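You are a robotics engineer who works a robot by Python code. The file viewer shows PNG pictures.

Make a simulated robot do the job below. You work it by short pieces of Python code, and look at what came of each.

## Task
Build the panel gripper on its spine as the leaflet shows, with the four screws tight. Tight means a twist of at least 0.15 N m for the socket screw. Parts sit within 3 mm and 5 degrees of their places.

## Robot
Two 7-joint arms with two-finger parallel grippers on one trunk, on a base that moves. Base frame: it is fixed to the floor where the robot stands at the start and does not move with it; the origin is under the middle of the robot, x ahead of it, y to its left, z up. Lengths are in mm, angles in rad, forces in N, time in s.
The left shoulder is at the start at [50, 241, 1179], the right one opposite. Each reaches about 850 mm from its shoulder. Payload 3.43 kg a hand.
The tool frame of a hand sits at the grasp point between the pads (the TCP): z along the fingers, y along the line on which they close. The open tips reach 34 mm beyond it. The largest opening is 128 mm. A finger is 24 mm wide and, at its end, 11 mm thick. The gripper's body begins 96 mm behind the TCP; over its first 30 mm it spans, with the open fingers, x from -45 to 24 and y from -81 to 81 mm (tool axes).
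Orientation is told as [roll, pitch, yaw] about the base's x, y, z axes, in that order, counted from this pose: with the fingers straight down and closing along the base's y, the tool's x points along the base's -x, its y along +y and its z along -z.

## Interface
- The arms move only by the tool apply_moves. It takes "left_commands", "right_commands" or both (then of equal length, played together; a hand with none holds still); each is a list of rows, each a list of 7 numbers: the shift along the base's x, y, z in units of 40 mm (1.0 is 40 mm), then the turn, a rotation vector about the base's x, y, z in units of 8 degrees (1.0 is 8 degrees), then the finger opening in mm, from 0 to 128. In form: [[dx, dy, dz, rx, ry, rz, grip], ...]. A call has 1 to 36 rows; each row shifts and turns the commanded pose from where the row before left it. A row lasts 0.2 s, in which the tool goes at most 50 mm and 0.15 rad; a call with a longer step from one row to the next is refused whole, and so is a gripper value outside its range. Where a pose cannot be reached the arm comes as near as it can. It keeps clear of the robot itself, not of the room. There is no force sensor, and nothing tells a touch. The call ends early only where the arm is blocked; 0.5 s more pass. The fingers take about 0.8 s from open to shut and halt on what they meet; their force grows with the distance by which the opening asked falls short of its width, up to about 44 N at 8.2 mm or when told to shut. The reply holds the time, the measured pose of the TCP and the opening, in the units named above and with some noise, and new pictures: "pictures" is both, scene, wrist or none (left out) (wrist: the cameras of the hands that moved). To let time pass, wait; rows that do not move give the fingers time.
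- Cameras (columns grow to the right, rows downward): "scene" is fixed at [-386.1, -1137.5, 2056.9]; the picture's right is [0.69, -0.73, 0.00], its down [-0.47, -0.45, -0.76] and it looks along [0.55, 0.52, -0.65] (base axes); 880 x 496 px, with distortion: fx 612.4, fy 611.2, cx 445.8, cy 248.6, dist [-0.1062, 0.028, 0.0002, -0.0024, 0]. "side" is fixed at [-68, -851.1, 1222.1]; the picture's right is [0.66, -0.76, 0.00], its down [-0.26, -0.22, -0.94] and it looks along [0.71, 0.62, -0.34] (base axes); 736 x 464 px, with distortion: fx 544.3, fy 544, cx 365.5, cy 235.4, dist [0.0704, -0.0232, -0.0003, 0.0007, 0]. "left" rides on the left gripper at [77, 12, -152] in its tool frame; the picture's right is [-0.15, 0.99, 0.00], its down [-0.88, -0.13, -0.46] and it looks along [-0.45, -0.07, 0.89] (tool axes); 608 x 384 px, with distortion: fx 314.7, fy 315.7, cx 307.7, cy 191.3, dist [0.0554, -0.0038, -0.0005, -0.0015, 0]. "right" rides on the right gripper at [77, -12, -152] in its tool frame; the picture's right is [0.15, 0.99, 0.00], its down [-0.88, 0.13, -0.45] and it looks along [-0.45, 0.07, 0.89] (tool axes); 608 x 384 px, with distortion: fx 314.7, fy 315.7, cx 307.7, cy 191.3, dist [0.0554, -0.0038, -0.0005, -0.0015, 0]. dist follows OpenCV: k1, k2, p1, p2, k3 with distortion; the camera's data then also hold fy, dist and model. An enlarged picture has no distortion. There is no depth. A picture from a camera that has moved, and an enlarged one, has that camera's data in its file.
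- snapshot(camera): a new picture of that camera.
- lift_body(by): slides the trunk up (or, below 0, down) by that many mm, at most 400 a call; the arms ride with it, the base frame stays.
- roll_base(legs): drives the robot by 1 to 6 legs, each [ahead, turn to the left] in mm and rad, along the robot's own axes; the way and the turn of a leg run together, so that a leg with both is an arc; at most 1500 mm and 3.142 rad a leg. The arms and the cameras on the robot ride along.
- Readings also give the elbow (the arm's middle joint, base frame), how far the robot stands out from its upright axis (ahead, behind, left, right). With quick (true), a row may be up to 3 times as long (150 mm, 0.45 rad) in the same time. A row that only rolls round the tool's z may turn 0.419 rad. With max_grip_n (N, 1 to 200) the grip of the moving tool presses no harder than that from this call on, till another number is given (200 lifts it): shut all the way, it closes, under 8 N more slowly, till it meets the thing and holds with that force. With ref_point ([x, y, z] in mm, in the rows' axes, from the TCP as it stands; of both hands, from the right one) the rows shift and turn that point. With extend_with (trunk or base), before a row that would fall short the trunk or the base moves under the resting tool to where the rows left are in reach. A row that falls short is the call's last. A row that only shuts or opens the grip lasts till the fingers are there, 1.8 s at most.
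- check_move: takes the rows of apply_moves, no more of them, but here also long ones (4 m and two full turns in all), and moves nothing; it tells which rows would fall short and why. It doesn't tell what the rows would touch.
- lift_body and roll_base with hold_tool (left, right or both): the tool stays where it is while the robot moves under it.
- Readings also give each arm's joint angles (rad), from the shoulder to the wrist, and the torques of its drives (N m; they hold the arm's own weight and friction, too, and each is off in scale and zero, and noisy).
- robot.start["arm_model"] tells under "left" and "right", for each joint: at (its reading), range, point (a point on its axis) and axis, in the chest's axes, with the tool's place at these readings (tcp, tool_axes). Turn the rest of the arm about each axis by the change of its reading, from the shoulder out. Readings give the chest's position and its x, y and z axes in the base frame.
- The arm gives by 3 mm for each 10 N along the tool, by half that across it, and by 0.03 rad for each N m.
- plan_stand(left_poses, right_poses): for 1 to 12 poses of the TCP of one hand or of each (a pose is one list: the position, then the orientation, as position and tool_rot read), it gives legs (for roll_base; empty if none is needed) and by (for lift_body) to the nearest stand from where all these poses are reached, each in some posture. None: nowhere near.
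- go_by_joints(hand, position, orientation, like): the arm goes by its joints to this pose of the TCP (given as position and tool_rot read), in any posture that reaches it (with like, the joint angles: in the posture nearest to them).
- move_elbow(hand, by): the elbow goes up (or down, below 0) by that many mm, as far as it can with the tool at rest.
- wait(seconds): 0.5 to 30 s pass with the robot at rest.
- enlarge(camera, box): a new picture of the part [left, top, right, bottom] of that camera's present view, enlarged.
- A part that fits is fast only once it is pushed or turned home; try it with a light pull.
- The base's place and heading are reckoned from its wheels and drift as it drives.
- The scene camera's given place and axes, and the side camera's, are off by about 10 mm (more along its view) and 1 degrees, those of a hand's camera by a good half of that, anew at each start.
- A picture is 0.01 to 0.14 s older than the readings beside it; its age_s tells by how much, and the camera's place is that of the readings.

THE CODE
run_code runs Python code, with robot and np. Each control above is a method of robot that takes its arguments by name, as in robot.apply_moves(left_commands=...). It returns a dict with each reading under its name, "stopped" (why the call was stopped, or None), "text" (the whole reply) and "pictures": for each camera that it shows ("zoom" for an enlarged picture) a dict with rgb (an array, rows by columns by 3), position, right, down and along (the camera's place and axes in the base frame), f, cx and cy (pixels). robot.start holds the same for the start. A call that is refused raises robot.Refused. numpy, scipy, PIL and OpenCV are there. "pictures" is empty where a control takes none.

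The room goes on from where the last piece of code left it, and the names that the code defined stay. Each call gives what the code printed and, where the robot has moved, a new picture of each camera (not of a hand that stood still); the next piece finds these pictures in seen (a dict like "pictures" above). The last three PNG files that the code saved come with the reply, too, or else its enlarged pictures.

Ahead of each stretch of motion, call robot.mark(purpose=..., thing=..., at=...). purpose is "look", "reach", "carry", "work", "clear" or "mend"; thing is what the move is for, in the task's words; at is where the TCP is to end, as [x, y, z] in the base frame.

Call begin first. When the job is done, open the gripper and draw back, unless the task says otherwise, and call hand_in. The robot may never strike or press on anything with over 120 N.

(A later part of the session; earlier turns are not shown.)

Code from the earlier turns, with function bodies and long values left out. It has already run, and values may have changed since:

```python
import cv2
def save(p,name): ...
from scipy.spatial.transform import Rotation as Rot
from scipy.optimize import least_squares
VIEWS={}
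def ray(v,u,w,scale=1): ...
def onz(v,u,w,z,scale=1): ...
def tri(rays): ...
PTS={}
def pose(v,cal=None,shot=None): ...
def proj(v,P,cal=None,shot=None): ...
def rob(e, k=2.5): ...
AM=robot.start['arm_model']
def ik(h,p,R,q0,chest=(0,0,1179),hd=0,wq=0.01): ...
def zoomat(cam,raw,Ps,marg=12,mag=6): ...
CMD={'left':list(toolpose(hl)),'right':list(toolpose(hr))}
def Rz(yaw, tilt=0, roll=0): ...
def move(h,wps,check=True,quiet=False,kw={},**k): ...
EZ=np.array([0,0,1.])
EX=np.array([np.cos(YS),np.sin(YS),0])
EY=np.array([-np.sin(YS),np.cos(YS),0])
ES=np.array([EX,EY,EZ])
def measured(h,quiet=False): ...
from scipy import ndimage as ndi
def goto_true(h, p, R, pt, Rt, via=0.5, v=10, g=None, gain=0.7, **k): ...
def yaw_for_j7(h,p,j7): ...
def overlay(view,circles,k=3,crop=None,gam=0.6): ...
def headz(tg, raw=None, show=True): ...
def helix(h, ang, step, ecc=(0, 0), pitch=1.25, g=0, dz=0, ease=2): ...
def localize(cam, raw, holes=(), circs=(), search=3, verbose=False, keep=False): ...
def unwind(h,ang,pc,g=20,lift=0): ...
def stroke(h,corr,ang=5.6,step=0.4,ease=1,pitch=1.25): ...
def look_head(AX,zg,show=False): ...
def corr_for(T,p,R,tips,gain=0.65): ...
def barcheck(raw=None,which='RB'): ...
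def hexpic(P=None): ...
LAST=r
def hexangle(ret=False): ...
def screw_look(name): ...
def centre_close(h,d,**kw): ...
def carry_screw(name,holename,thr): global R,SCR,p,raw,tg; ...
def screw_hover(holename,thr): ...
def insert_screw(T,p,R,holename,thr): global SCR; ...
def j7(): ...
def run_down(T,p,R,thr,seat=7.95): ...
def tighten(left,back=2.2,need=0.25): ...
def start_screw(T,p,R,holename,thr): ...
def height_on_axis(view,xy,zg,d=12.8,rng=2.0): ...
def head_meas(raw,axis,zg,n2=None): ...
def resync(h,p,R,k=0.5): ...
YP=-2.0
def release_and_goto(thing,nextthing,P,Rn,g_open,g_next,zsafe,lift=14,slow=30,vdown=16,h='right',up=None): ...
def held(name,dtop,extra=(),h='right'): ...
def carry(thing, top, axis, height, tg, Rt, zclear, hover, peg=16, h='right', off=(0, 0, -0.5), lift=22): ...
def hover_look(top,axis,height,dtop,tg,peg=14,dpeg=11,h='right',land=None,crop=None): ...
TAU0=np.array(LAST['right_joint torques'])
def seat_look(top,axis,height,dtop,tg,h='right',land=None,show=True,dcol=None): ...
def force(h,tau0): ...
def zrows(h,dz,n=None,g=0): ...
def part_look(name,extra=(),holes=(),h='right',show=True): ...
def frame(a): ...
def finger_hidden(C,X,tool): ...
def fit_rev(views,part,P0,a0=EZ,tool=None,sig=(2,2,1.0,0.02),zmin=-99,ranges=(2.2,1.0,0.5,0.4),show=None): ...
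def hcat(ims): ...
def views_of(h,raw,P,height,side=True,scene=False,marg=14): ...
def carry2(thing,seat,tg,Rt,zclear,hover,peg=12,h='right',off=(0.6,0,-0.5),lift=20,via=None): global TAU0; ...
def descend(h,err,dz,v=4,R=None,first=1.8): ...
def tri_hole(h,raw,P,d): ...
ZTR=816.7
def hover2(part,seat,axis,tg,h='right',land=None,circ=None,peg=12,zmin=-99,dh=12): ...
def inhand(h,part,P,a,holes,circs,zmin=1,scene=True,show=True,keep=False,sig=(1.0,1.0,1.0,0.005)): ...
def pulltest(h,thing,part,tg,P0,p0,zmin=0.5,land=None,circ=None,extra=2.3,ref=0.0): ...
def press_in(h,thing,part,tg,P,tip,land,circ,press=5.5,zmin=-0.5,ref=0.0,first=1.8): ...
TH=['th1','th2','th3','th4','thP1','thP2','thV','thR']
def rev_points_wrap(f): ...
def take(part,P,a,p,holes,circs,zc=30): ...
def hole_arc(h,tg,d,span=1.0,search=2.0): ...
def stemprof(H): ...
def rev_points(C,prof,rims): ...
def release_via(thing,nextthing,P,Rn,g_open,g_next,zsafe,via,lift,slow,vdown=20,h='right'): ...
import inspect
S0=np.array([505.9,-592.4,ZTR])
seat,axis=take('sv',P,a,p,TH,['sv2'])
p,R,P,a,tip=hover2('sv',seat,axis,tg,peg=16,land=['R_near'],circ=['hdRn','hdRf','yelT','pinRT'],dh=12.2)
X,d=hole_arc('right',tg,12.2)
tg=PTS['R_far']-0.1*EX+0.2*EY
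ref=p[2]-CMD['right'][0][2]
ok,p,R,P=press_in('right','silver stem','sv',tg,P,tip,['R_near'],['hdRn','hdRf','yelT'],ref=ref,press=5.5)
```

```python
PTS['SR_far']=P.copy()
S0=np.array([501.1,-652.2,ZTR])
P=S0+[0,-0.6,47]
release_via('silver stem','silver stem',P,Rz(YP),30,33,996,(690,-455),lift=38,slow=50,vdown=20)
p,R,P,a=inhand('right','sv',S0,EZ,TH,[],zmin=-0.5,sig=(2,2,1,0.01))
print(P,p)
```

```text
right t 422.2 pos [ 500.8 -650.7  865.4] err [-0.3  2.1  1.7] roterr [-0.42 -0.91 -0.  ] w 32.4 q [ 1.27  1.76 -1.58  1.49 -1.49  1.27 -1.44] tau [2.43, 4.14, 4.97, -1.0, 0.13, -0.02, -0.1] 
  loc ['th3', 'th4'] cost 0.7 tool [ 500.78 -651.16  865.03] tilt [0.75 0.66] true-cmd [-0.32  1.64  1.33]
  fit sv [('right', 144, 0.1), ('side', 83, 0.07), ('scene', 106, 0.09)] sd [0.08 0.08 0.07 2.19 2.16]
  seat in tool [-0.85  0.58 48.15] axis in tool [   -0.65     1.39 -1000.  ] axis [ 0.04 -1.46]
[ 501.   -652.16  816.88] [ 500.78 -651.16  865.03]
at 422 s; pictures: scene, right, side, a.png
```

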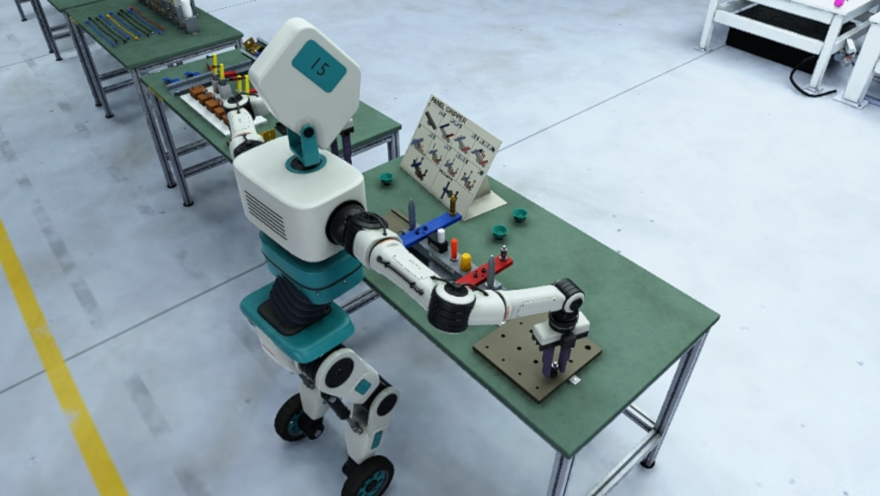

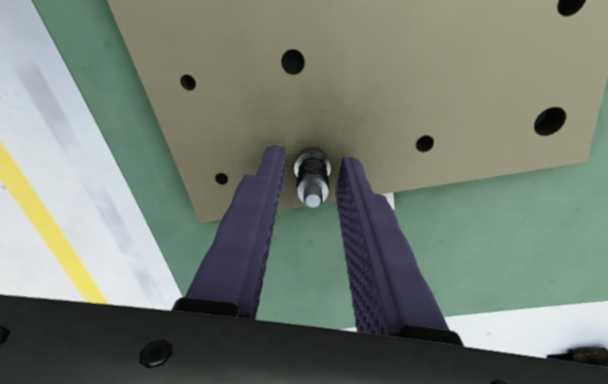

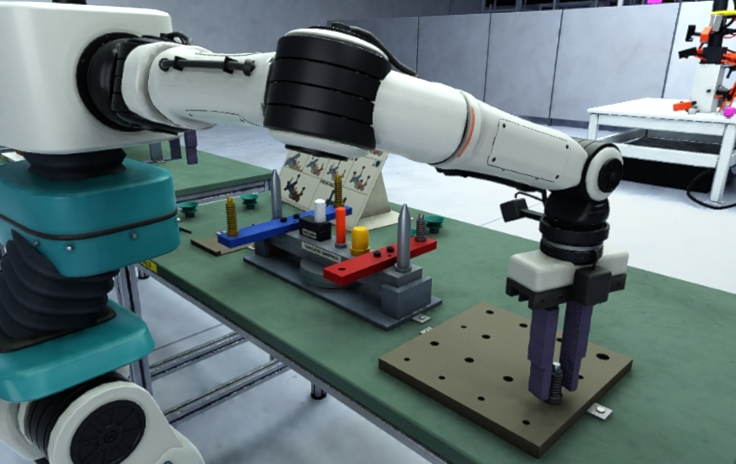

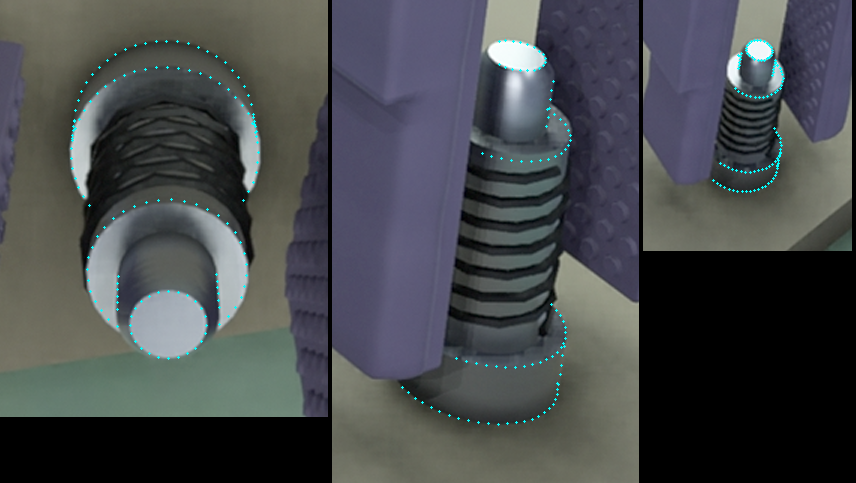

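```python
seat,axis=take('sv',P,a,p,TH,[])
tg=PTS['R_near']
carry2('silver stem',seat,tg,Rz(YP),915,21,peg=16,off=(0,1.0,0),lift=22)
p,R,P,a,tip=hover2('sv',seat,axis,tg,peg=16,land=[],circ=['hdRn','hdRf','yelT','redT','pinRT'],dh=12.2)
X,d=hole_arc('right',tg,12.2); save(d,'c.png')
```

```text
right t 423.1 pos [ 501.3 -650.6  863.4] err [ 0.09  2.72 -0.3 ] roterr [-0.42 -0.91 -0.  ] w 14.4 q [ 1.27  1.76 -1.58  1.48 -1.49  1.27 -1.43] tau [2.89, 3.68, 5.36, -1.22, 0.1, 0.08, -0.05] 
  loc ['th3', 'th4'] cost 1.7 tool [ 501.49 -651.28  864.37] tilt [1.54 0.89] true-cmd [0.28 2.04 0.67]
  fit sv [('right', 77, 0.06), ('side', 67, 0.05), ('scene', 62, 0.14)] sd [0.12 0.07 0.09 2.48 3.02]
  seat in tool [-0.77 -0.16 47.61] axis in tool [   -1.54    -1.98 -1000.  ] axis [-4.22 -0.75]
right t 427.4 pos [ 501.9 -306.3  962.2] err [ 1.14 -0.51  1.72] roterr [ 0.  0. -0.] w 14.4 q [ 1.41  1.46 -1.31  2.46 -1.5   1.65 -0.14] tau [5.26, 0.45, 4.44, -0.44, -0.01, 0.0, 0.0] 
  loc ['hdRn', 'hdRf', 'yelT', 'pinRT'] cost 2.0 tool [ 502.39 -306.09  963.22] tilt [-0.5   0.09] true-cmd [ 1.63 -0.29  2.74]
  fit sv [('right', 76, 0.06), ('side', 109, 0.05)] sd [0.09 0.08 0.06 2.47 2.38]
  seat in tool [-0.81 -0.23 47.66] axis in tool [   -0.13    -1.53 -1000.  ] axis [-1.03  0.24]
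  seat rel [ 1.64 -1.16 23.69] tip rel [ 1.65 -1.16  7.69] | expected seat in tool [-0.77 -0.16 47.61]
  arc [0.02 0.19 0.  ] q 1.00
at 427 s; pictures: scene, right, side, a.png, b.png, c.png
```

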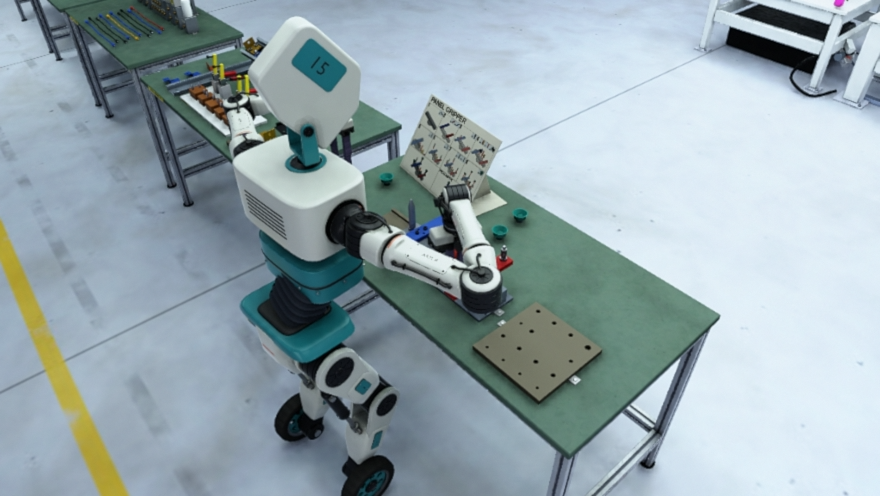

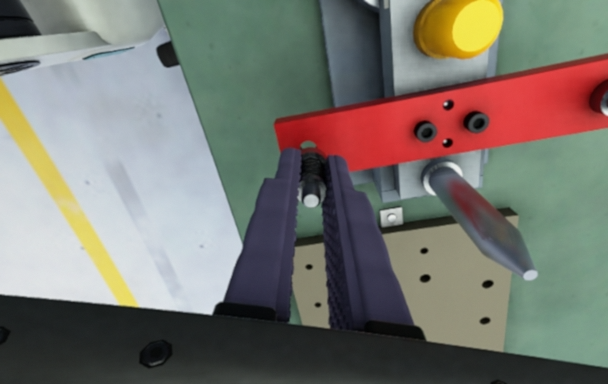

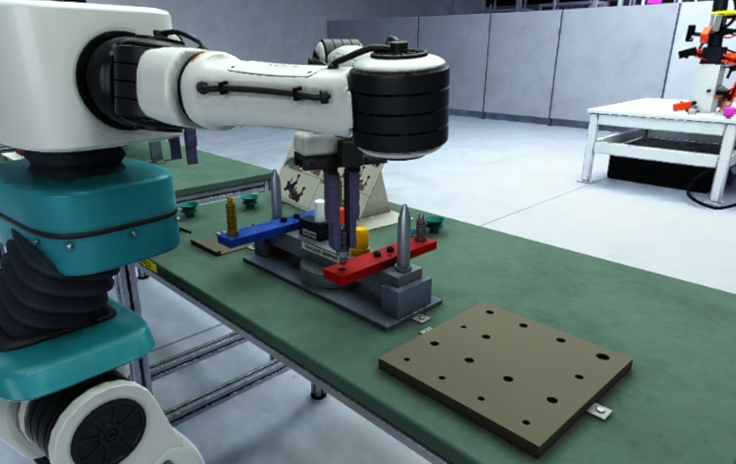

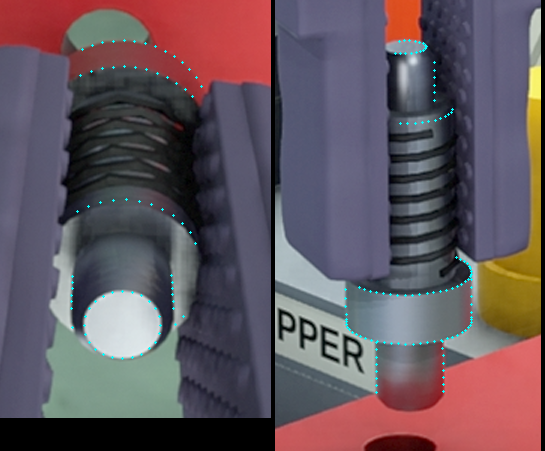

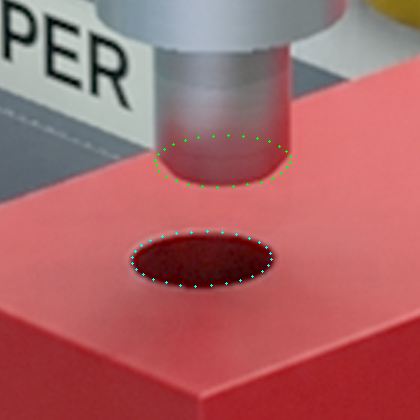

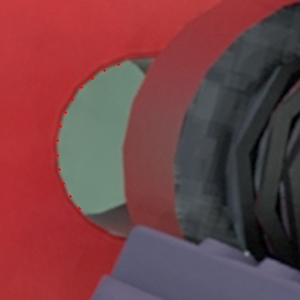

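```python
tg=PTS['R_near']+0.1*EY
ref=p[2]-CMD['right'][0][2]
ok,p,R,P=press_in('right','silver stem','sv',tg,P,tip,[],['hdRn','hdRf','yelT','pinRT'],ref=ref,press=6,first=2.2)
print(ok,p,P)
```

```text
right t 429.6 pos [ 500.7 -303.2  948.8] err [ 1.26  1.4  18.  ] roterr [-6.39 -9.18  2.01] w 14.4 q [ 1.36  1.46 -1.33  2.47 -1.56  1.61 -0.13] tau [-4.68, -0.06, -4.85, -0.56, -0.46, -1.3, -0.07] 
F [  4.73   3.3  -46.69]
  loc ['hdRn', 'hdRf', 'yelT', 'pinRT'] cost 4.8 tool [ 500.45 -303.24  950.01] tilt [10.39 -0.58] true-cmd [ 1.01  1.36 19.22]
  fit sv [('right', 72, 0.11), ('side', 67, 0.18)] sd [0.18 0.15 0.1  3.4  3.82]
  seat in tool [-2.23 -0.28 57.63] axis in tool [  -2.1     8.5  -999.96] axis [-2.35 -0.59]
  seat rel [-0.49 -0.15  0.51]
  loc ['hdRn', 'hdRf', 'yelT', 'pinRT'] cost 3.6 tool [ 499.38 -303.16  950.5 ] tilt [2.19 2.03] true-cmd [-0.06  1.44  0.92]
  fit sv [('right', 73, 0.11), ('side', 69, 0.14)] sd [0.19 0.17 0.09 3.69 4.03]
  seat in tool [-2.29  0.54 57.56] axis in tool [    0.13     1.53 -1000.  ] axis [-1.39 -1.45]
  pull F [-0.64 -0.25 -0.98] rise 0.55 hand rise 0.48
False [ 499.38 -303.16  950.5 ] [ 499.8  -305.43  892.38]
at 431 s; pictures: scene, right, side, a.png
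```

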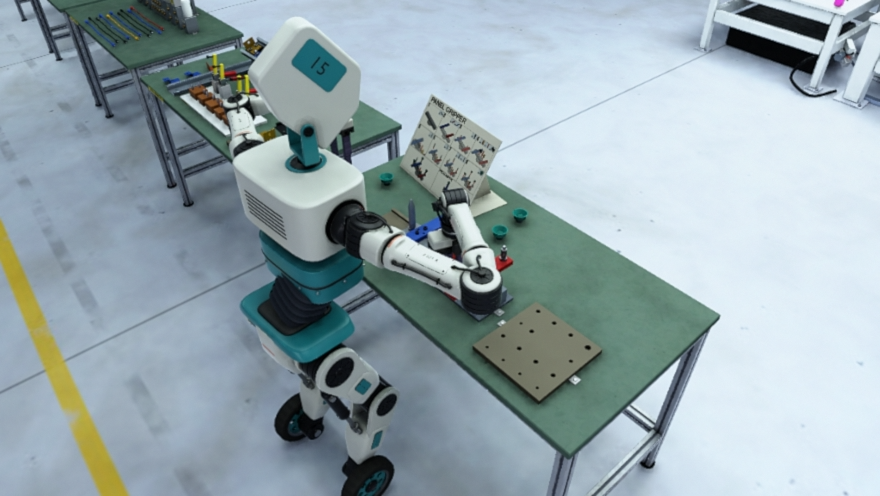

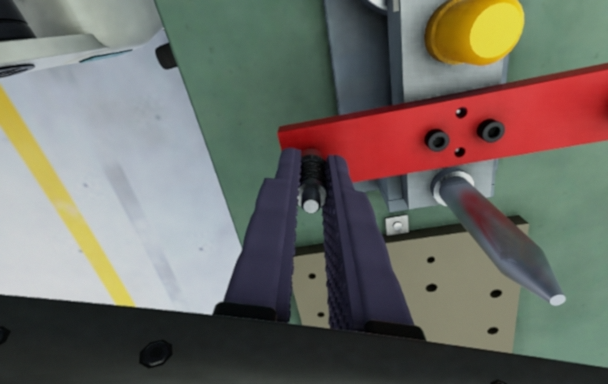

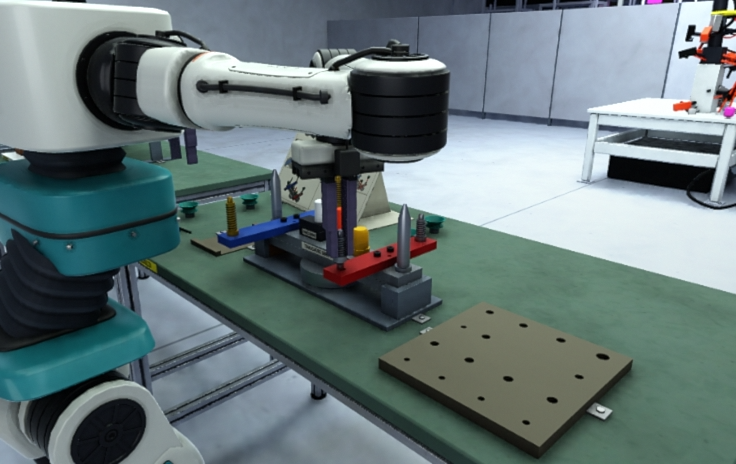

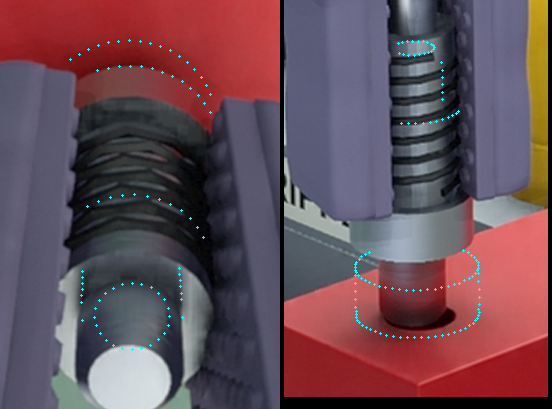

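```python
p,R,P,a=inhand('right','sv',np.array([499.3,-303.8,907.0]),EZ,[],['hdRn','hdRf','yelT','pinRT'],zmin=-13,scene=False,sig=(3,3,3,0.02))
tip=P-a*16; print('seat rel',ES@(P-tg),'tip rel',ES@(tip-tg))
n3=zoomat('side','raw0side',P,mag=6); save(overlay(n3,[(tg,12.2,(0,255,255)),(tip+a*1.4,11.6,(0,255,0))],3,(420,420)),'b.png')
print(CMD['right'][0], force('right',TAU0))
```

```text
loc ['hdRn', 'hdRf', 'yelT', 'pinRT'] cost 3.5 tool [ 499.39 -303.16  950.49] tilt [2.23 2.05] true-cmd [-0.05  1.44  0.92]
  fit sv [('right', 72, 0.04), ('side', 86, 0.05)] sd [0.12 0.1  0.07 2.91 3.02]
  seat in tool [-0.55 -0.33 43.6 ] axis in tool [ -18.49    0.33 -999.83] axis [-10.28 -17.88]
seat rel [-1.46  1.72 15.02] tip rel [-1.32  2.02 -0.98]
[ 499.44 -304.6   949.57] [-0.64 -0.25 -0.98]
at 431 s; pictures: a.png, b.png
```

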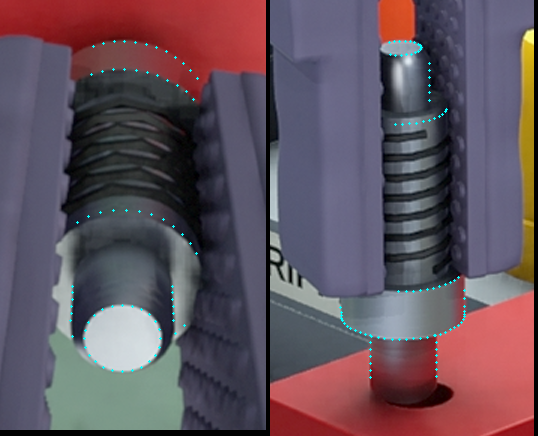

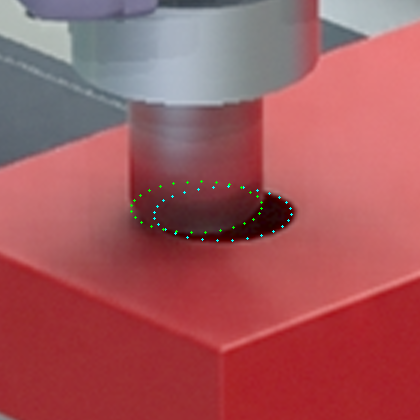

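```python
seat,axis=R.T@(P-p),R.T@a
c,Rc=CMD['right']
dR=Rot.from_rotvec(np.cross(a,EZ)).as_matrix()
want=tg-tip; want[2]=0
rot_shift=dR@(tip-p)-(tip-p)
d=0.8*want-rot_shift; d[2]=2.8
print(d)
robot.mark(purpose='mend',thing='silver stem',at=[float(x) for x in c+d])
r=move('right',[(c+[0,0,2.0],Rc,0,2.0),(c+d,dR@Rc,0,1.5)],blend=0.6,ease=1)
TAU0=np.array(r['right_joint torques'])
p,R,P,a,tip=hover2('sv',seat,axis,tg,peg=16,land=[],circ=['hdRn','hdRf','yelT','pinRT'],dh=12.2,zmin=-14)
```

```text
[ 1.53 -0.64  2.8 ]
right t 432.5 pos [ 501.4 -304.   953.3] err [0.43 1.24 0.93] roterr [-3.87 -2.53  0.07] w 14.4 q [ 1.37  1.43 -1.31  2.46 -1.54  1.65 -0.11] tau [5.66, 1.02, 4.03, -0.58, 0.12, 0.1, -0.05] 
  loc ['hdRn', 'hdRf', 'yelT', 'pinRT'] cost 2.5 tool [ 501.5  -303.24  953.16] tilt [  1.82 -20.18] true-cmd [0.53 2.   0.78]
  fit sv [('right', 74, 0.04), ('side', 87, 0.07)] sd [0.11 0.09 0.07 2.53 2.59]
  seat in tool [-0.63 -0.27 43.61] axis in tool [ -18.57   -0.81 -999.83] axis [-1.73  2.55]
  seat rel [ 0.34  0.82 17.69] tip rel [0.37 0.79 1.69] | expected seat in tool [-0.55 -0.33 43.6 ]
at 433 s; pictures: scene, side, a.png, b.png
```

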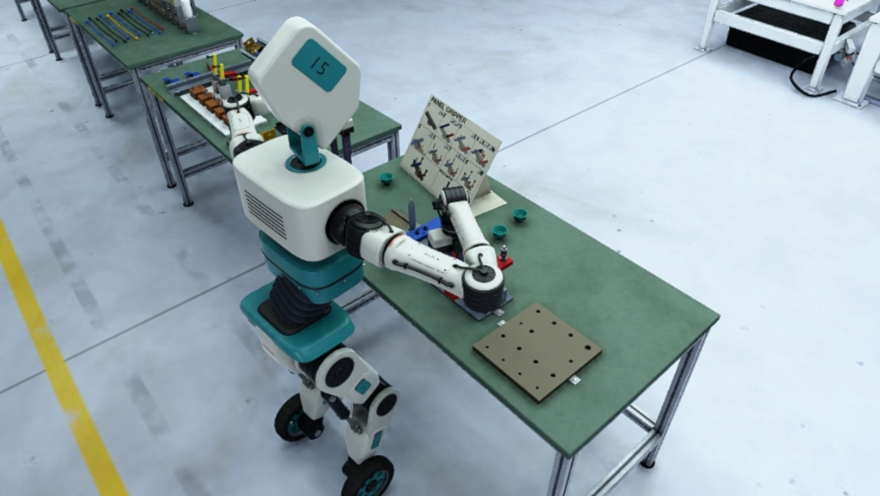

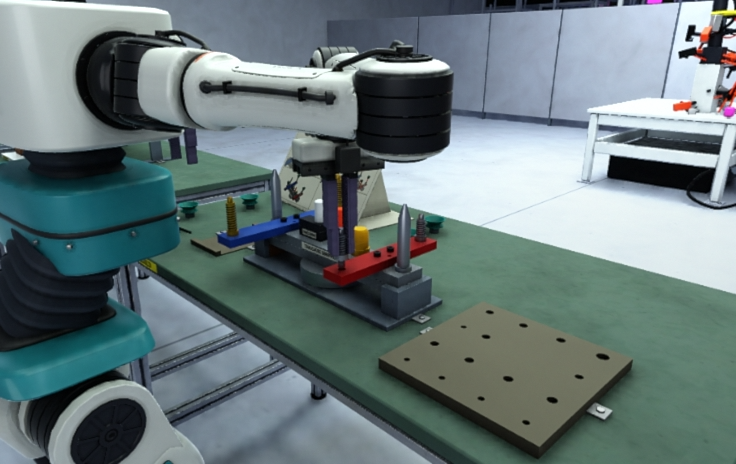

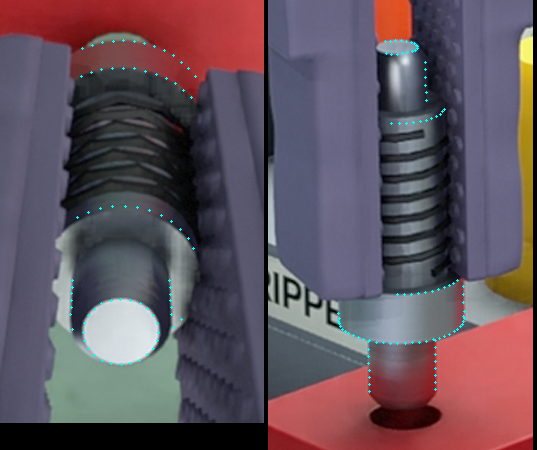

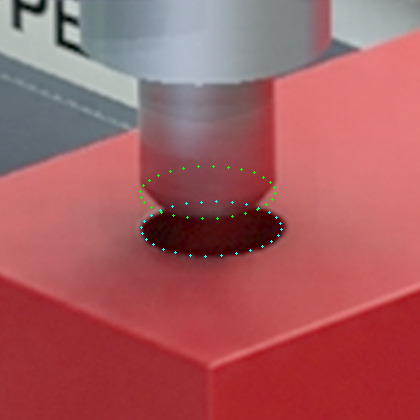

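```python
seat,axis=R.T@(P-p),R.T@a
ref=p[2]-CMD['right'][0][2]
c,Rc=CMD['right']; d=-(tip-tg)*0.7; d[2]=0
robot.mark(purpose='carry',thing='silver stem',at=[float(x) for x in c+d+[0,0,-17.7]])
move('right',[(c+d+[0,0,-1.0],Rc,0,1.5),(c+d+[0,0,-7.5],Rc,0,2.5)],blend=0.5,ease=1)
F=force('right',TAU0); print(F)
p,R,P,a,tip=hover2('sv',seat,axis,tg,peg=16,land=[],circ=['hdRn','hdRf','yelT','pinRT'],dh=12.2,zmin=-7)
```

```text
right t 433.9 pos [ 500.3 -304.   946.8] err [-0.37  1.76  1.93] roterr [ 0.53 -0.14 -0.02] w 14.4 q [ 1.36  1.44 -1.32  2.46 -1.56  1.63 -0.12] tau [5.43, 1.77, 4.29, -1.25, -0.46, -0.18, -0.06] 
[ 2.65 -0.46 -2.15]
  loc ['hdRn', 'hdRf', 'yelT', 'pinRT'] cost 2.3 tool [ 501.45 -304.15  947.13] tilt [ -2.05 -19.15] true-cmd [0.78 1.61 2.26]
  fit sv [('right', 73, 0.06), ('side', 80, 0.05)] sd [0.11 0.1  0.07 2.62 2.74]
  seat in tool [-0.59 -0.36 43.67] axis in tool [ -19.91    0.45 -999.8 ] axis [ 1.95 -1.73]
  seat rel [ 0.14  0.08 11.61] tip rel [ 0.1   0.1  -4.39] | expected seat in tool [-0.63 -0.27 43.61]
at 434 s; pictures: scene, right, side, a.png, b.png
```

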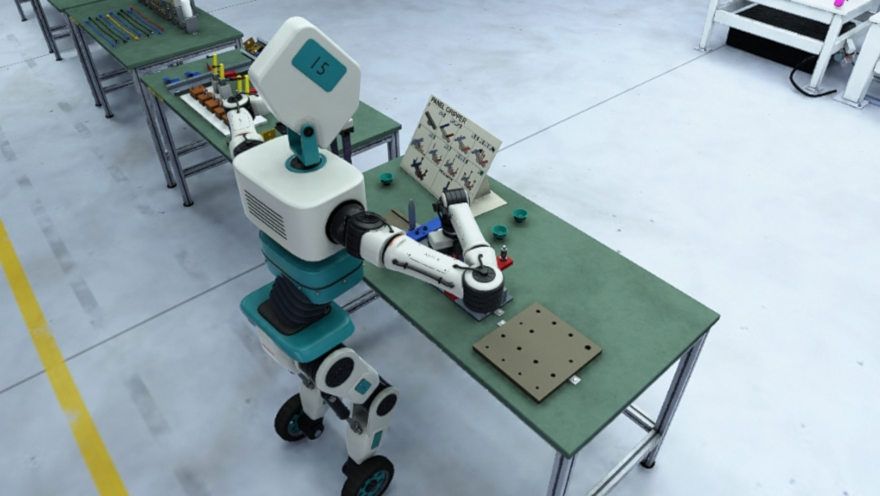

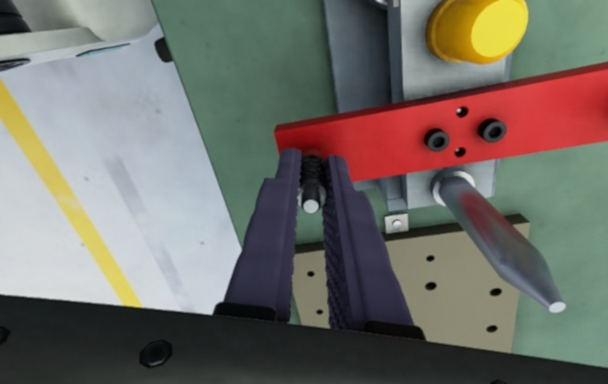

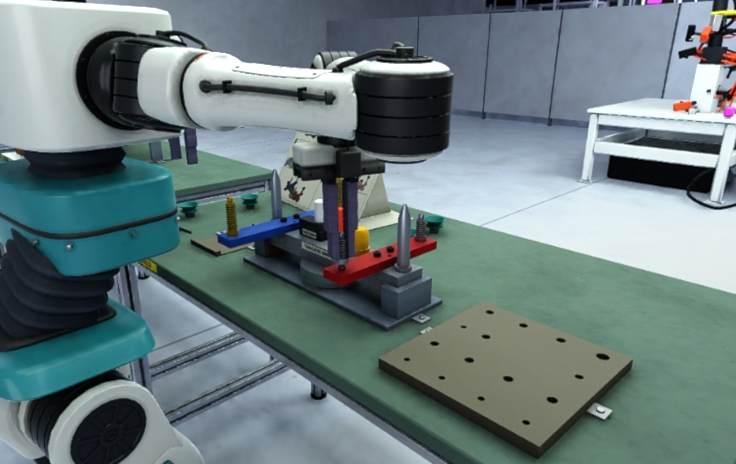

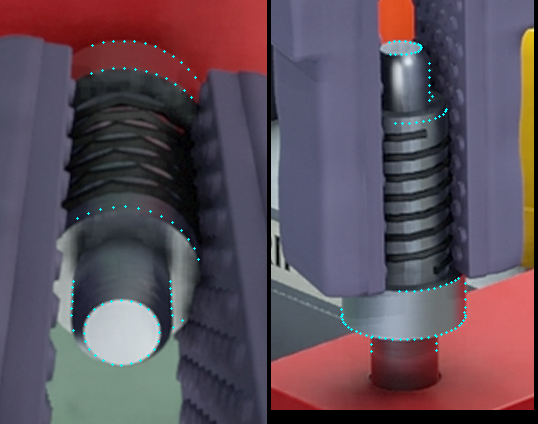

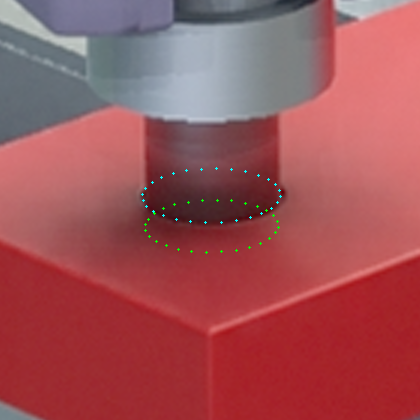

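```python
seat,axis=R.T@(P-p),R.T@a
c,Rc=CMD['right']
robot.mark(purpose='work',thing='silver stem',at=[float(x) for x in c+[0,0,-11.6]])
move('right',[(c+[0,0,-(P-tg)[2]-5],Rc,0,4)],ease=1)
F=force('right',TAU0); print('F',F)
p,R,P,a=inhand('right','sv',lambda p,R:(p+R@seat,R@axis),None,[],['hdRn','hdRf','yelT','pinRT'],zmin=-0.5,scene=False); print('seat rel',ES@(P-tg))
if P[2]-tg[2]<0.9 and abs(F[2])>8:
    ok,p,R=pulltest('right','silver stem','sv',tg,P,p,zmin=-0.5,land=[],circ=['hdRn','hdRf','yelT','pinRT'],ref=1.0); print(ok)
```

```text
right t 435.1 pos [ 500.5 -303.8  935.4] err [-0.17  1.96  7.13] roterr [-3.87 -2.53 -0.93] w 14.4 q [ 1.32  1.43 -1.34  2.46 -1.61  1.61 -0.12] tau [1.84, -0.32, 1.19, -0.83, -0.39, -1.4, -0.05] 
F [  4.84   3.96 -19.35]
  loc ['hdRn', 'hdRf', 'yelT'] cost 1.4 tool [ 501.15 -304.16  935.66] tilt [  1.09 -21.88] true-cmd [0.48 1.6  7.4 ]
  fit sv [('right', 74, 0.06), ('side', 71, 0.05)] sd [0.12 0.11 0.07 2.77 2.92]
  seat in tool [-0.58 -0.3  43.67] axis in tool [ -20.64   -0.76 -999.79] axis [-1.16  1.9 ]
seat rel [-0.01 -0.13  0.14]
  loc ['hdRn', 'hdRf', 'yelT'] cost 2.6 tool [ 501.11 -304.23  935.76] tilt [ -0.54 -19.65] true-cmd [ 0.44  1.54 -1.2 ]
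  fit sv [('right', 74, 0.05), ('side', 73, 0.06)] sd [0.13 0.11 0.07 2.8  2.96]
  seat in tool [-0.59 -0.28 43.7 ] axis in tool [ -20.64   -1.39 -999.79] axis [-1.19 -0.55]
  pull F [ 1.62 -2.88  6.08] rise 0.07 hand rise 0.10
True
at 436 s; pictures: scene, right, side, a.png
```

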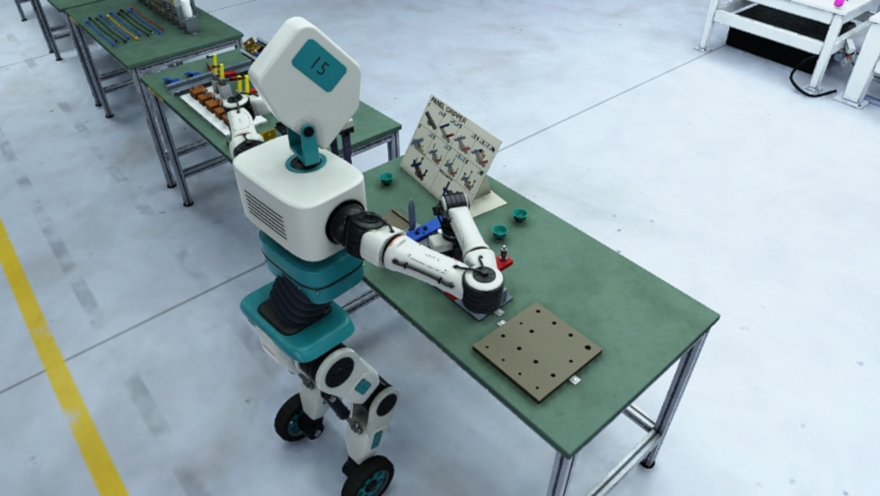

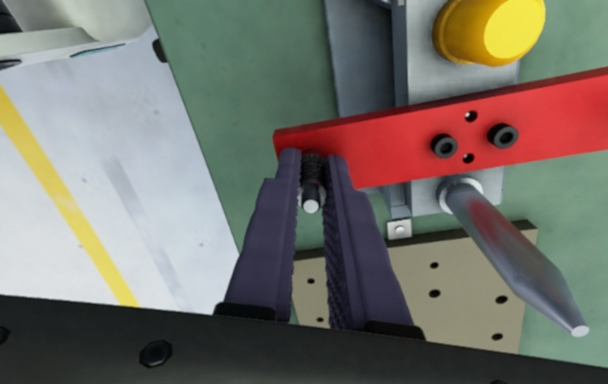

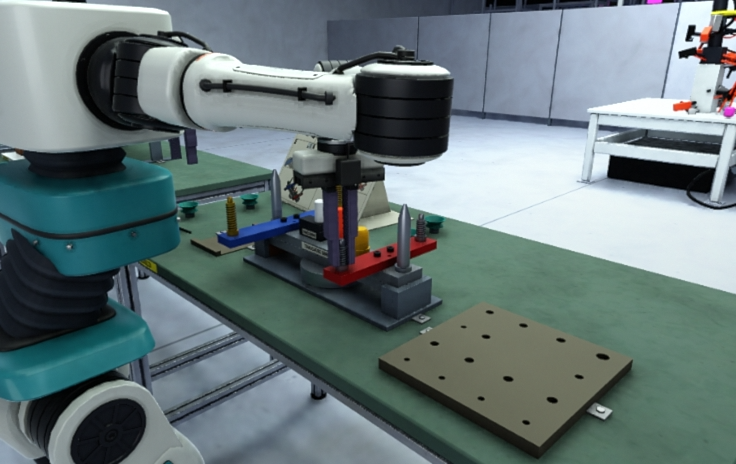

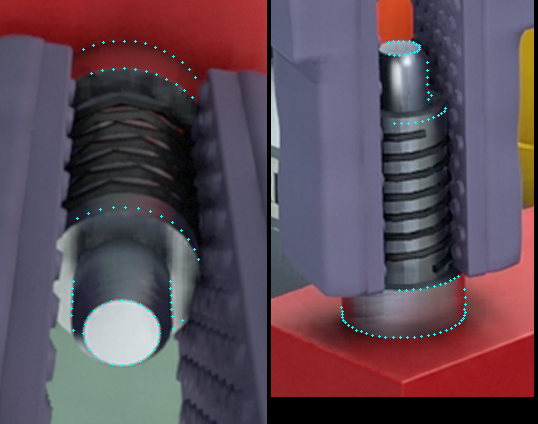

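```python
PTS['SR_near']=P.copy()
ims=[]
for k in ['cup3','cup4','cup2']:
    n=zoomat('side','raw0side',PTS[k]-[0,0,17],mag=6); v=VIEWS[n]; uv=proj(n,PTS[k]-[0,0,17])[0] if proj(n,PTS[k]-[0,0,17]).ndim>1 else proj(n,PTS[k]-[0,0,17])
    x,y=int(uv[0]),int(uv[1]); im=v['rgb'][max(0,y-80):y+80,max(0,x-100):x+100]; ims.append(cv2.resize((255*(im/255.)**0.65).astype(np.uint8),None,fx=2.2,fy=2.2,interpolation=cv2.INTER_CUBIC))
save(hcat(ims),'a.png')
r=robot.snapshot(camera='left'); save(r['pictures']['left']['rgb'],'b.png')
n=zoomat('side','raw0side',np.array([850,120,900.]),mag=4); save(VIEWS[n]['rgb'],'c.png')
```

```text
at 436 s; pictures: a.png, b.png, c.png
```

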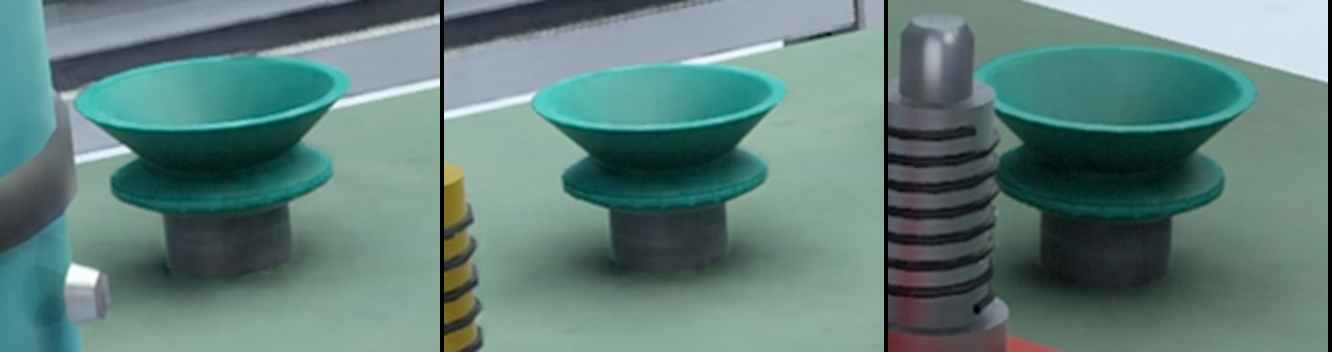

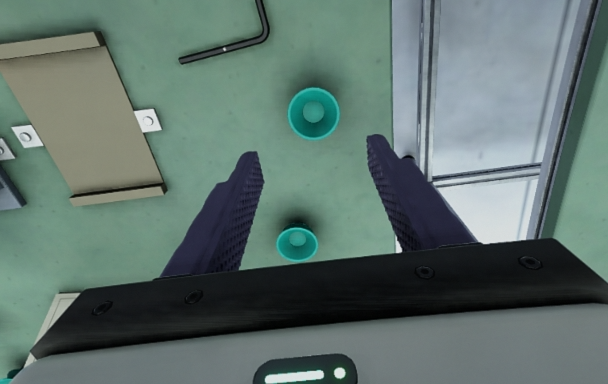

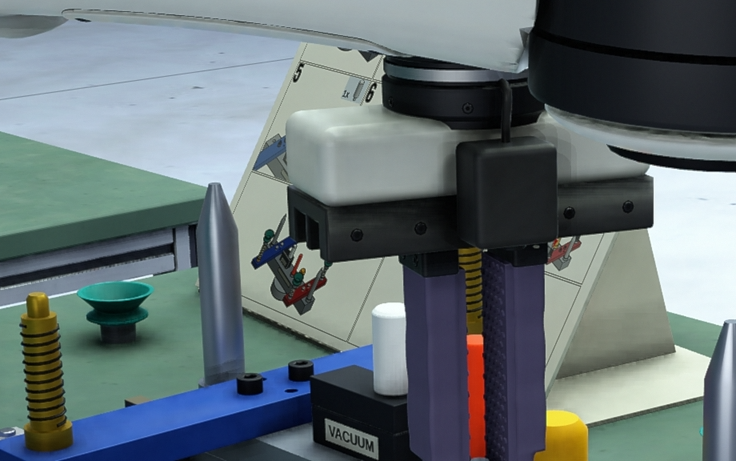

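```python
print(robot.start['arm_model']['right'].keys() if isinstance(robot.start['arm_model']['right'],dict) else robot.start['arm_model']['right'])
raw=measured('left'); 
n=zoomat('left',raw,PTS['cup3'],marg=40,mag=4); save(VIEWS[n]['rgb'],'a.png')
n2=zoomat('left',raw,PTS['cup4'],marg=40,mag=4); save(VIEWS[n2]['rgb'],'b.png'); LV3,LV4,LRAW=n,n2,raw
```

```text
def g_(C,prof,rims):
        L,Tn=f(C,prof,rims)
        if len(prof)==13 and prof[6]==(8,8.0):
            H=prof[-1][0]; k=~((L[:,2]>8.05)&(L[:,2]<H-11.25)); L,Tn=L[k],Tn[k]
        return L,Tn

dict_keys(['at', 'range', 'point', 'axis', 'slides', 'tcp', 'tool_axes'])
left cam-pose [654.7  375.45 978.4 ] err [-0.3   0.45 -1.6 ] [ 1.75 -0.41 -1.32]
at 436 s; pictures: a.png, b.png
```

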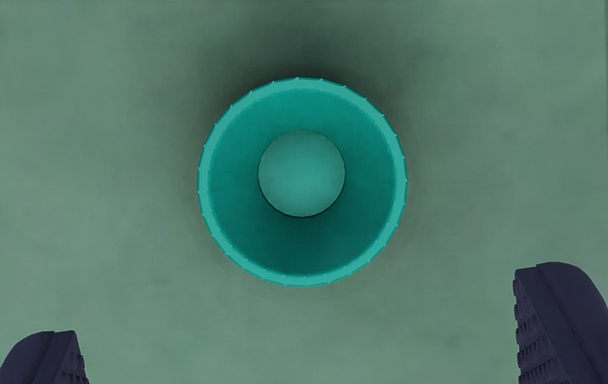

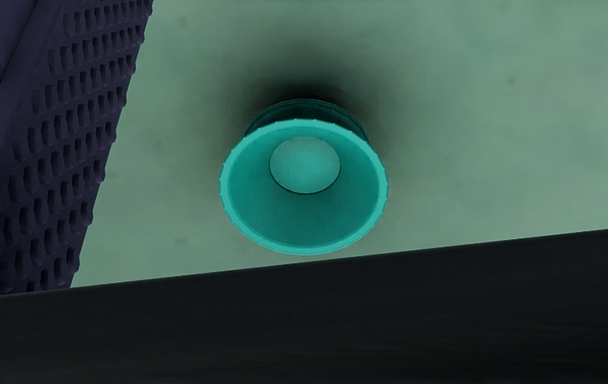

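```python
SH=dict(rr=26.0,H=34.0,ri=23.3,rf=11.3,zf=20.5,rb=20.7,zb=16.5,r0=12.0,rn=14.0,zn=21.0)
def cup_solid(L,S):
    z=L[...,2]; r=np.hypot(L[...,0],L[...,1])
    ro=np.interp(z,[0,12,12.01,S['zb']-0.8,S['zb']+0.8,S['zn'],S['H']-0.8,S['H']],[S['r0'],S['r0'],S['r0'],S['rb'],S['rb'],S['rn'],S['rr'],S['rr']])
    rin=np.where(z>S['zf'],np.interp(z,[S['zf'],S['H']],[S['rf'],S['ri']]),-1)
    return (z>0.3)&(z<S['H']-0.3)&(r<ro-0.5)&(r>rin+0.5)
def cup_feats(C,S):
    # list of (kind,angle,frac) in the cup's frame, C = camera in that frame
    F=[]
    for k,n in [('rim',72),('rin',36),('floor',48),('bel',56),('foot',36)]:
        F+=[(k,t,0) for t in np.linspace(0,2*np.pi,n,endpoint=False)]
    a0=np.arctan2(C[1],C[0]); D=np.hypot(C[0],C[1])
    if D>S['r0']+5:
        for s in(-1,1): F+=[('fs',a0+s*np.arccos(S['r0']/D),z) for z in np.arange(1,11.5,1.0)]
    return F
def cup_pts(F,S,C):
    L=[];T=[]; a0=np.arctan2(C[1],C[0])
    for k,t,z in F:
        near=np.cos(t-a0)*np.hypot(C[0],C[1])
        r,zz={'rim':(S['rr'],S['H']-(0.0 if near<S['rr'] else S.get('lip',0.0))),'rin':(S['ri'],S['H']),'floor':(S['rf'],S['zf']),'bel':(S['rb'],S['zb']+(-0.6 if near>S['rb'] else 0.6)),'foot':(S['r0'],0),'fs':(S['r0'],z)}[k]
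        L.append([r*np.cos(t),r*np.sin(t),zz]); T.append([0,0,1] if k=='fs' else [-np.sin(t),np.cos(t),0])
    return np.array(L),np.array(T,float)
def cup_vis(L,C,S):
    d=C-L; d/=np.linalg.norm(d,axis=1)[:,None]; X=L[:,None]+d[:,None]*np.arange(1.0,70,0.5)[None,:,None]
    return ~cup_solid(X,S).any(1)
WK=dict(rim=1,rin=0.5,floor=0.7,bel=0.7,foot=0.8,fs=1)
def edges(n,G,X,Tw,rg_,mm):
    v=VIEWS[n]; uv=proj(n,X); tv=proj(n,X+0.1*Tw)-uv; tv/=np.linalg.norm(tv,axis=1)[:,None]+1e-9; nv=np.c_[-tv[:,1],tv[:,0]]
    t=np.linspace(-1,1,41)*max(rg_/mm,2.0); Sx=uv[:,:1]+nv[:,:1]*t; Sy=uv[:,1:]+nv[:,1:]*t; H,W=v['rgb'].shape[:2]
    g_=np.sqrt(sum((ndi.map_coordinates(G[0][...,c_],[Sy,Sx],order=1)*nv[:,:1]+ndi.map_coordinates(G[1][...,c_],[Sy,Sx],order=1)*nv[:,1:])**2 for c_ in range(3)))
    j=(g_*np.exp(-0.5*(np.linspace(-1,1,41)/0.9)**2)).argmax(1); gm=g_[np.arange(len(j)),j]
    k=(j>0)&(j<40)&(gm>0.8)&(uv[:,0]>3)&(uv[:,0]<W-4)&(uv[:,1]>3)&(uv[:,1]<H-4)
    return k,nv,uv+nv*t[j][:,None],np.minimum(gm,4)/4
def grads(n):
    im=cv2.GaussianBlur(np.sqrt(VIEWS[n]['rgb'].astype(np.float32)+4),(0,0),0.8); return (cv2.Sobel(im,cv2.CV_32F,1,0,ksize=3),cv2.Sobel(im,cv2.CV_32F,0,1,ksize=3))
def cup_show(n,P,Fm,S,tool=None,k=1.5):
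    C,_=pose(VIEWS[n]); Cl=(C-P)@Fm; F=cup_feats(Cl,S); L,T=cup_pts(F,S,Cl); X=L@Fm.T+P; X=X[cup_vis(L,Cl,S)&~finger_hidden(C,X,tool)]
    im=cv2.resize((255*(VIEWS[n]['rgb']/255.)**0.7).astype(np.uint8),None,fx=k,fy=k,interpolation=cv2.INTER_CUBIC)
    uv=(proj(n,X)+.5)*k-.5
    for u in uv: cv2.circle(im,(int(round(u[0])),int(round(u[1]))),1,(255,0,0),-1)
    lo=np.maximum(uv.min(0)-[30,30],0).astype(int); hi=(uv.max(0)+[30,70]).astype(int); return im[lo[1]:hi[1],lo[0]:hi[0]]
# shape fit: every view gets its own image-plane offset
keys=['rr','H','ri','rf','zf','rb','zb','r0']
VS=[(LV3,'cup3'),(LV4,'cup4')]+[(zoomat('side','raw0side',PTS[k]-[0,0,17],mag=6),k) for k in ['cup3','cup4','cup2']]+[(zoomat('scene','raw0scene',PTS[k]-[0,0,17],mag=6),k) for k in ['cup1','cup2','cup3']]
G={n:grads(n) for n,k in VS}; off=np.zeros((len(VS),2)); S=dict(SH)
for rg_ in (2.5,1.5,1.0,0.7):
    M=[]
    for i,(n,k) in enumerate(VS):
        C,Rc=pose(VIEWS[n]); P0=PTS[k]-[0,0,34]+np.r_[off[i],0]; Cl=C-P0; F=cup_feats(Cl,S); L,T=cup_pts(F,S,Cl); vis=cup_vis(L,Cl,S); mm=np.linalg.norm(Cl)/VIEWS[n]['f']
        kk,nv,e,w=edges(n,G[n],L+P0,T,rg_,mm); kk&=vis; F=[f for f,b in zip(F,kk) if b]
        M.append((n,k,F,Cl,nv[kk],e[kk],w[kk]*np.array([WK[f[0]] for f in F]),mm))
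    def f(x):
        S_=dict(S); S_.update(zip(keys,x[:8])); r=[(x[:8]-np.array([SH[k] for k in keys]))/1.5]
        for i,(n,k,F,Cl,nv,e,w,mm) in enumerate(M):
            L,_=cup_pts(F,S_,Cl); L=L+PTS[k]-[0,0,S_['H']]+np.r_[x[8+2*i:10+2*i],0]
            r.append(w*rob(((proj(n,L)-e)*nv).sum(1)*mm/0.2,0.7)*0.35)
        return np.concatenate(r)
    s=least_squares(f,np.r_[[S[k] for k in keys],off.ravel()]); S.update(zip(keys,s.x[:8])); off=s.x[8:].reshape(-1,2)
print({k:round(float(v),2) for k,v in S.items()}); print(off)
save(hcat([cup_show(n,PTS[k]-[0,0,S['H']]+np.r_[off[i],0],np.eye(3),S) for i,(n,k) in enumerate(VS[:2])]),'a.png')
save(hcat([cup_show(n,PTS[k]-[0,0,S['H']]+np.r_[off[i+2],0],np.eye(3),S,k=2) for i,(n,k) in enumerate(VS[2:])]),'b.png')
```

```text
{'rr': 25.75, 'H': 34.41, 'ri': 23.05, 'rf': 10.9, 'zf': 21.99, 'rb': 20.85, 'zb': 17.32, 'r0': 11.72, 'rn': 14.0, 'zn': 21.0}
[[-0.72 -0.06]
 [-1.09  0.42]
 [ 0.95  1.67]
 [ 1.07  1.77]
 [ 1.37  1.05]
 [ 0.31  0.72]
 [ 0.66  0.8 ]
 [ 1.17  0.99]]
at 436 s; pictures: a.png, b.png
```

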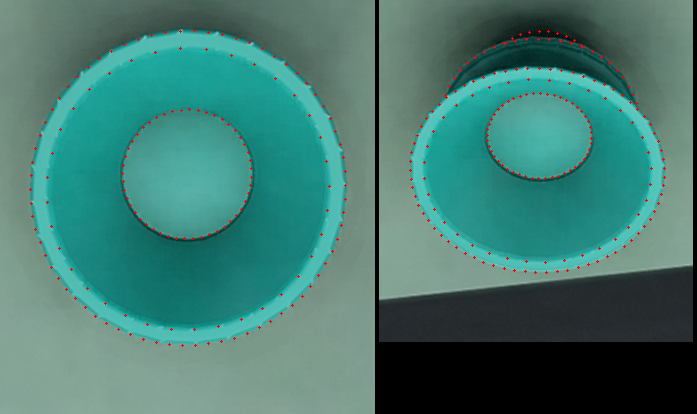

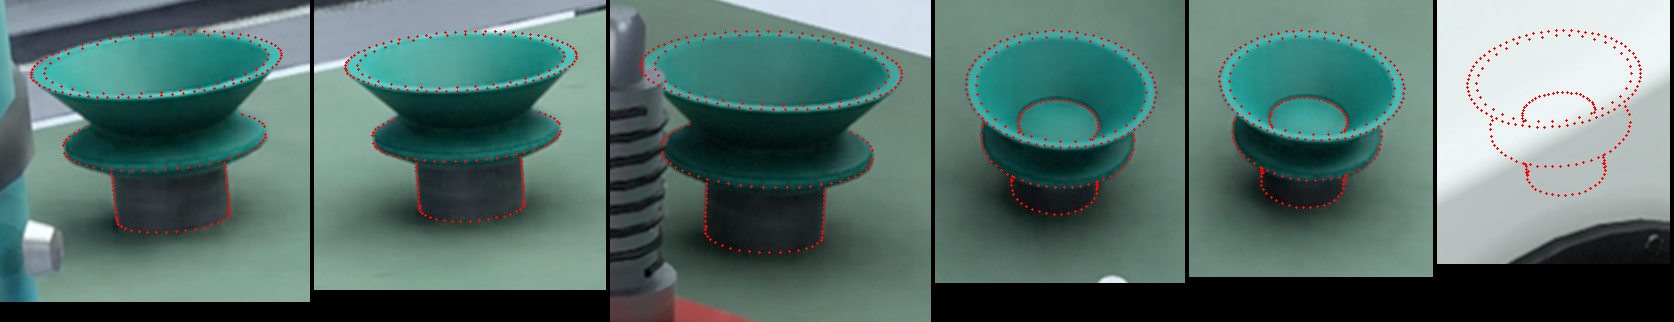

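```python
SH.update({k:float(v) for k,v in S.items()}); SH['zn']=22.0; HC=SH['H']; ZTAB=833.9-HC
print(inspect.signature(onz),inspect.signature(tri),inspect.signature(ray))
n=zoomat('scene','raw0scene',np.array([900,80,900.]),mag=4); save(VIEWS[n]['rgb'],'a.png'); LFS=n
CH=np.array(LAST['chest position']); print(CH)
q0=np.array(LAST['right_joint angles']); print(np.round(AM['right']['range'],2).tolist())
for name,rim,yaw,tilt in [('cup1',PTS['cup1'],-2.0,0),('cup1',PTS['cup1'],-2.0,0.1),('cup2',PTS['cup2'],-np.pi,0.52),('cup2',PTS['cup2'],-np.pi,-0.52),('cup2',PTS['cup2'],0,0.52),('cup2',PTS['cup2'],-2.6,-0.6),('Rfar',PTS['SR_far']+[0,0,73],-np.pi,-0.52),('Rfar',PTS['SR_far']+[0,0,73],0,0.52),('Rfar',PTS['SR_far']+[0,0,73],-2.6,-0.6)]:
    Rn=Rz(yaw,tilt); t=rim-Rn[:,2]*16; q,e=ik('right',t,Rn,q0,chest=CH); w=t-Rn[:,2]*236
    print(name,yaw,tilt,'z',Rn[:,2],'err %.1f'%e,'q',q,'d %.0f'%np.linalg.norm(w-[268.5,-241,1179]))
```

```text
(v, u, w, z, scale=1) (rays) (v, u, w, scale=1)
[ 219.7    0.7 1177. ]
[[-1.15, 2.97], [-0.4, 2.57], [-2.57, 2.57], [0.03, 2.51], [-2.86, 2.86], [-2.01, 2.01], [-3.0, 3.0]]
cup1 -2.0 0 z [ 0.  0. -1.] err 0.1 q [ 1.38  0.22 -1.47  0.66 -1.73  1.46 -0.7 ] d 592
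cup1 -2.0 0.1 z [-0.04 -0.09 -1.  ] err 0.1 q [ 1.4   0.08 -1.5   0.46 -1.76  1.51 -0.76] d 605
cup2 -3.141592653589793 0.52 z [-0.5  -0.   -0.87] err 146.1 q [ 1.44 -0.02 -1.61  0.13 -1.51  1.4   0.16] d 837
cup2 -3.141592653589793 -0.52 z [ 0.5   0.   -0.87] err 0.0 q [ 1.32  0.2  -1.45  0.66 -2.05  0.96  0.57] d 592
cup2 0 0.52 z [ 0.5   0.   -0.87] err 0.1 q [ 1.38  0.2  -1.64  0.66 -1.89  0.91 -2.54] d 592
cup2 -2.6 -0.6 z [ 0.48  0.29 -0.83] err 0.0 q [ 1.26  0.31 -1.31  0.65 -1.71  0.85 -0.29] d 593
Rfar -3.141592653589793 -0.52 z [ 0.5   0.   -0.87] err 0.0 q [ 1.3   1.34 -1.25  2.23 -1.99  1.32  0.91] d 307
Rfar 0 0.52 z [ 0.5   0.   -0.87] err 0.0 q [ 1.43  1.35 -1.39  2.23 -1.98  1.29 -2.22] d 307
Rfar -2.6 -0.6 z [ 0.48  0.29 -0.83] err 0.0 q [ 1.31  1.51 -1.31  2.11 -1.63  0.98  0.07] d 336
at 436 s; pictures: a.png
```

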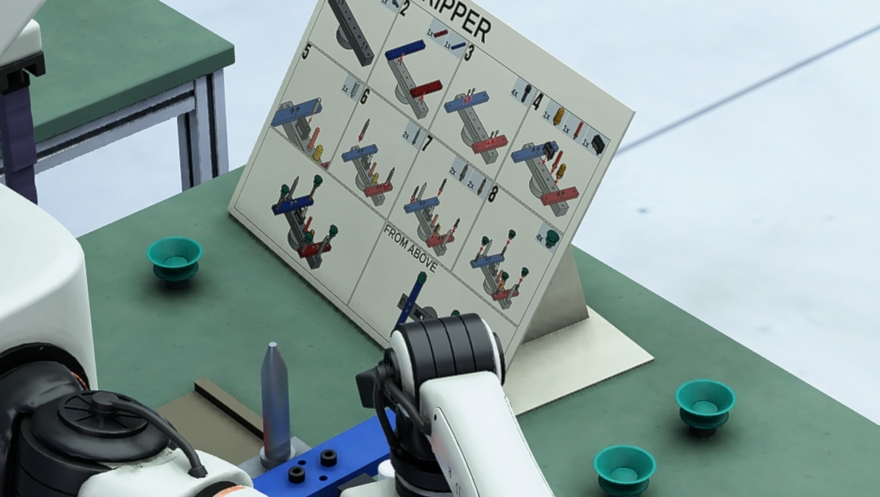

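```python
print('BL',onz(LFS,228,212,800),'base far right',onz(LFS,654,357,801),'base near right',onz(LFS,516,414,801))
print('TR',tri([ray(LFS,635,112),ray('raw0side',404,119)]))
print('TL',tri([ray('raw0scene',431,95),ray('raw0side',305,112)]))
```

```text
BL [920.65 379.24 800.  ] base far right [1019.42  -71.16  801.  ] base near right [871.82 -39.59 801.  ]
TR (array([ 987.81,  -55.71, 1054.88]), [0.6, 0.6])
TL (array([1102.87,  399.75, 1026.41]), [8.26, 8.26])
at 436 s; pictures: none, as the robot has not moved
```

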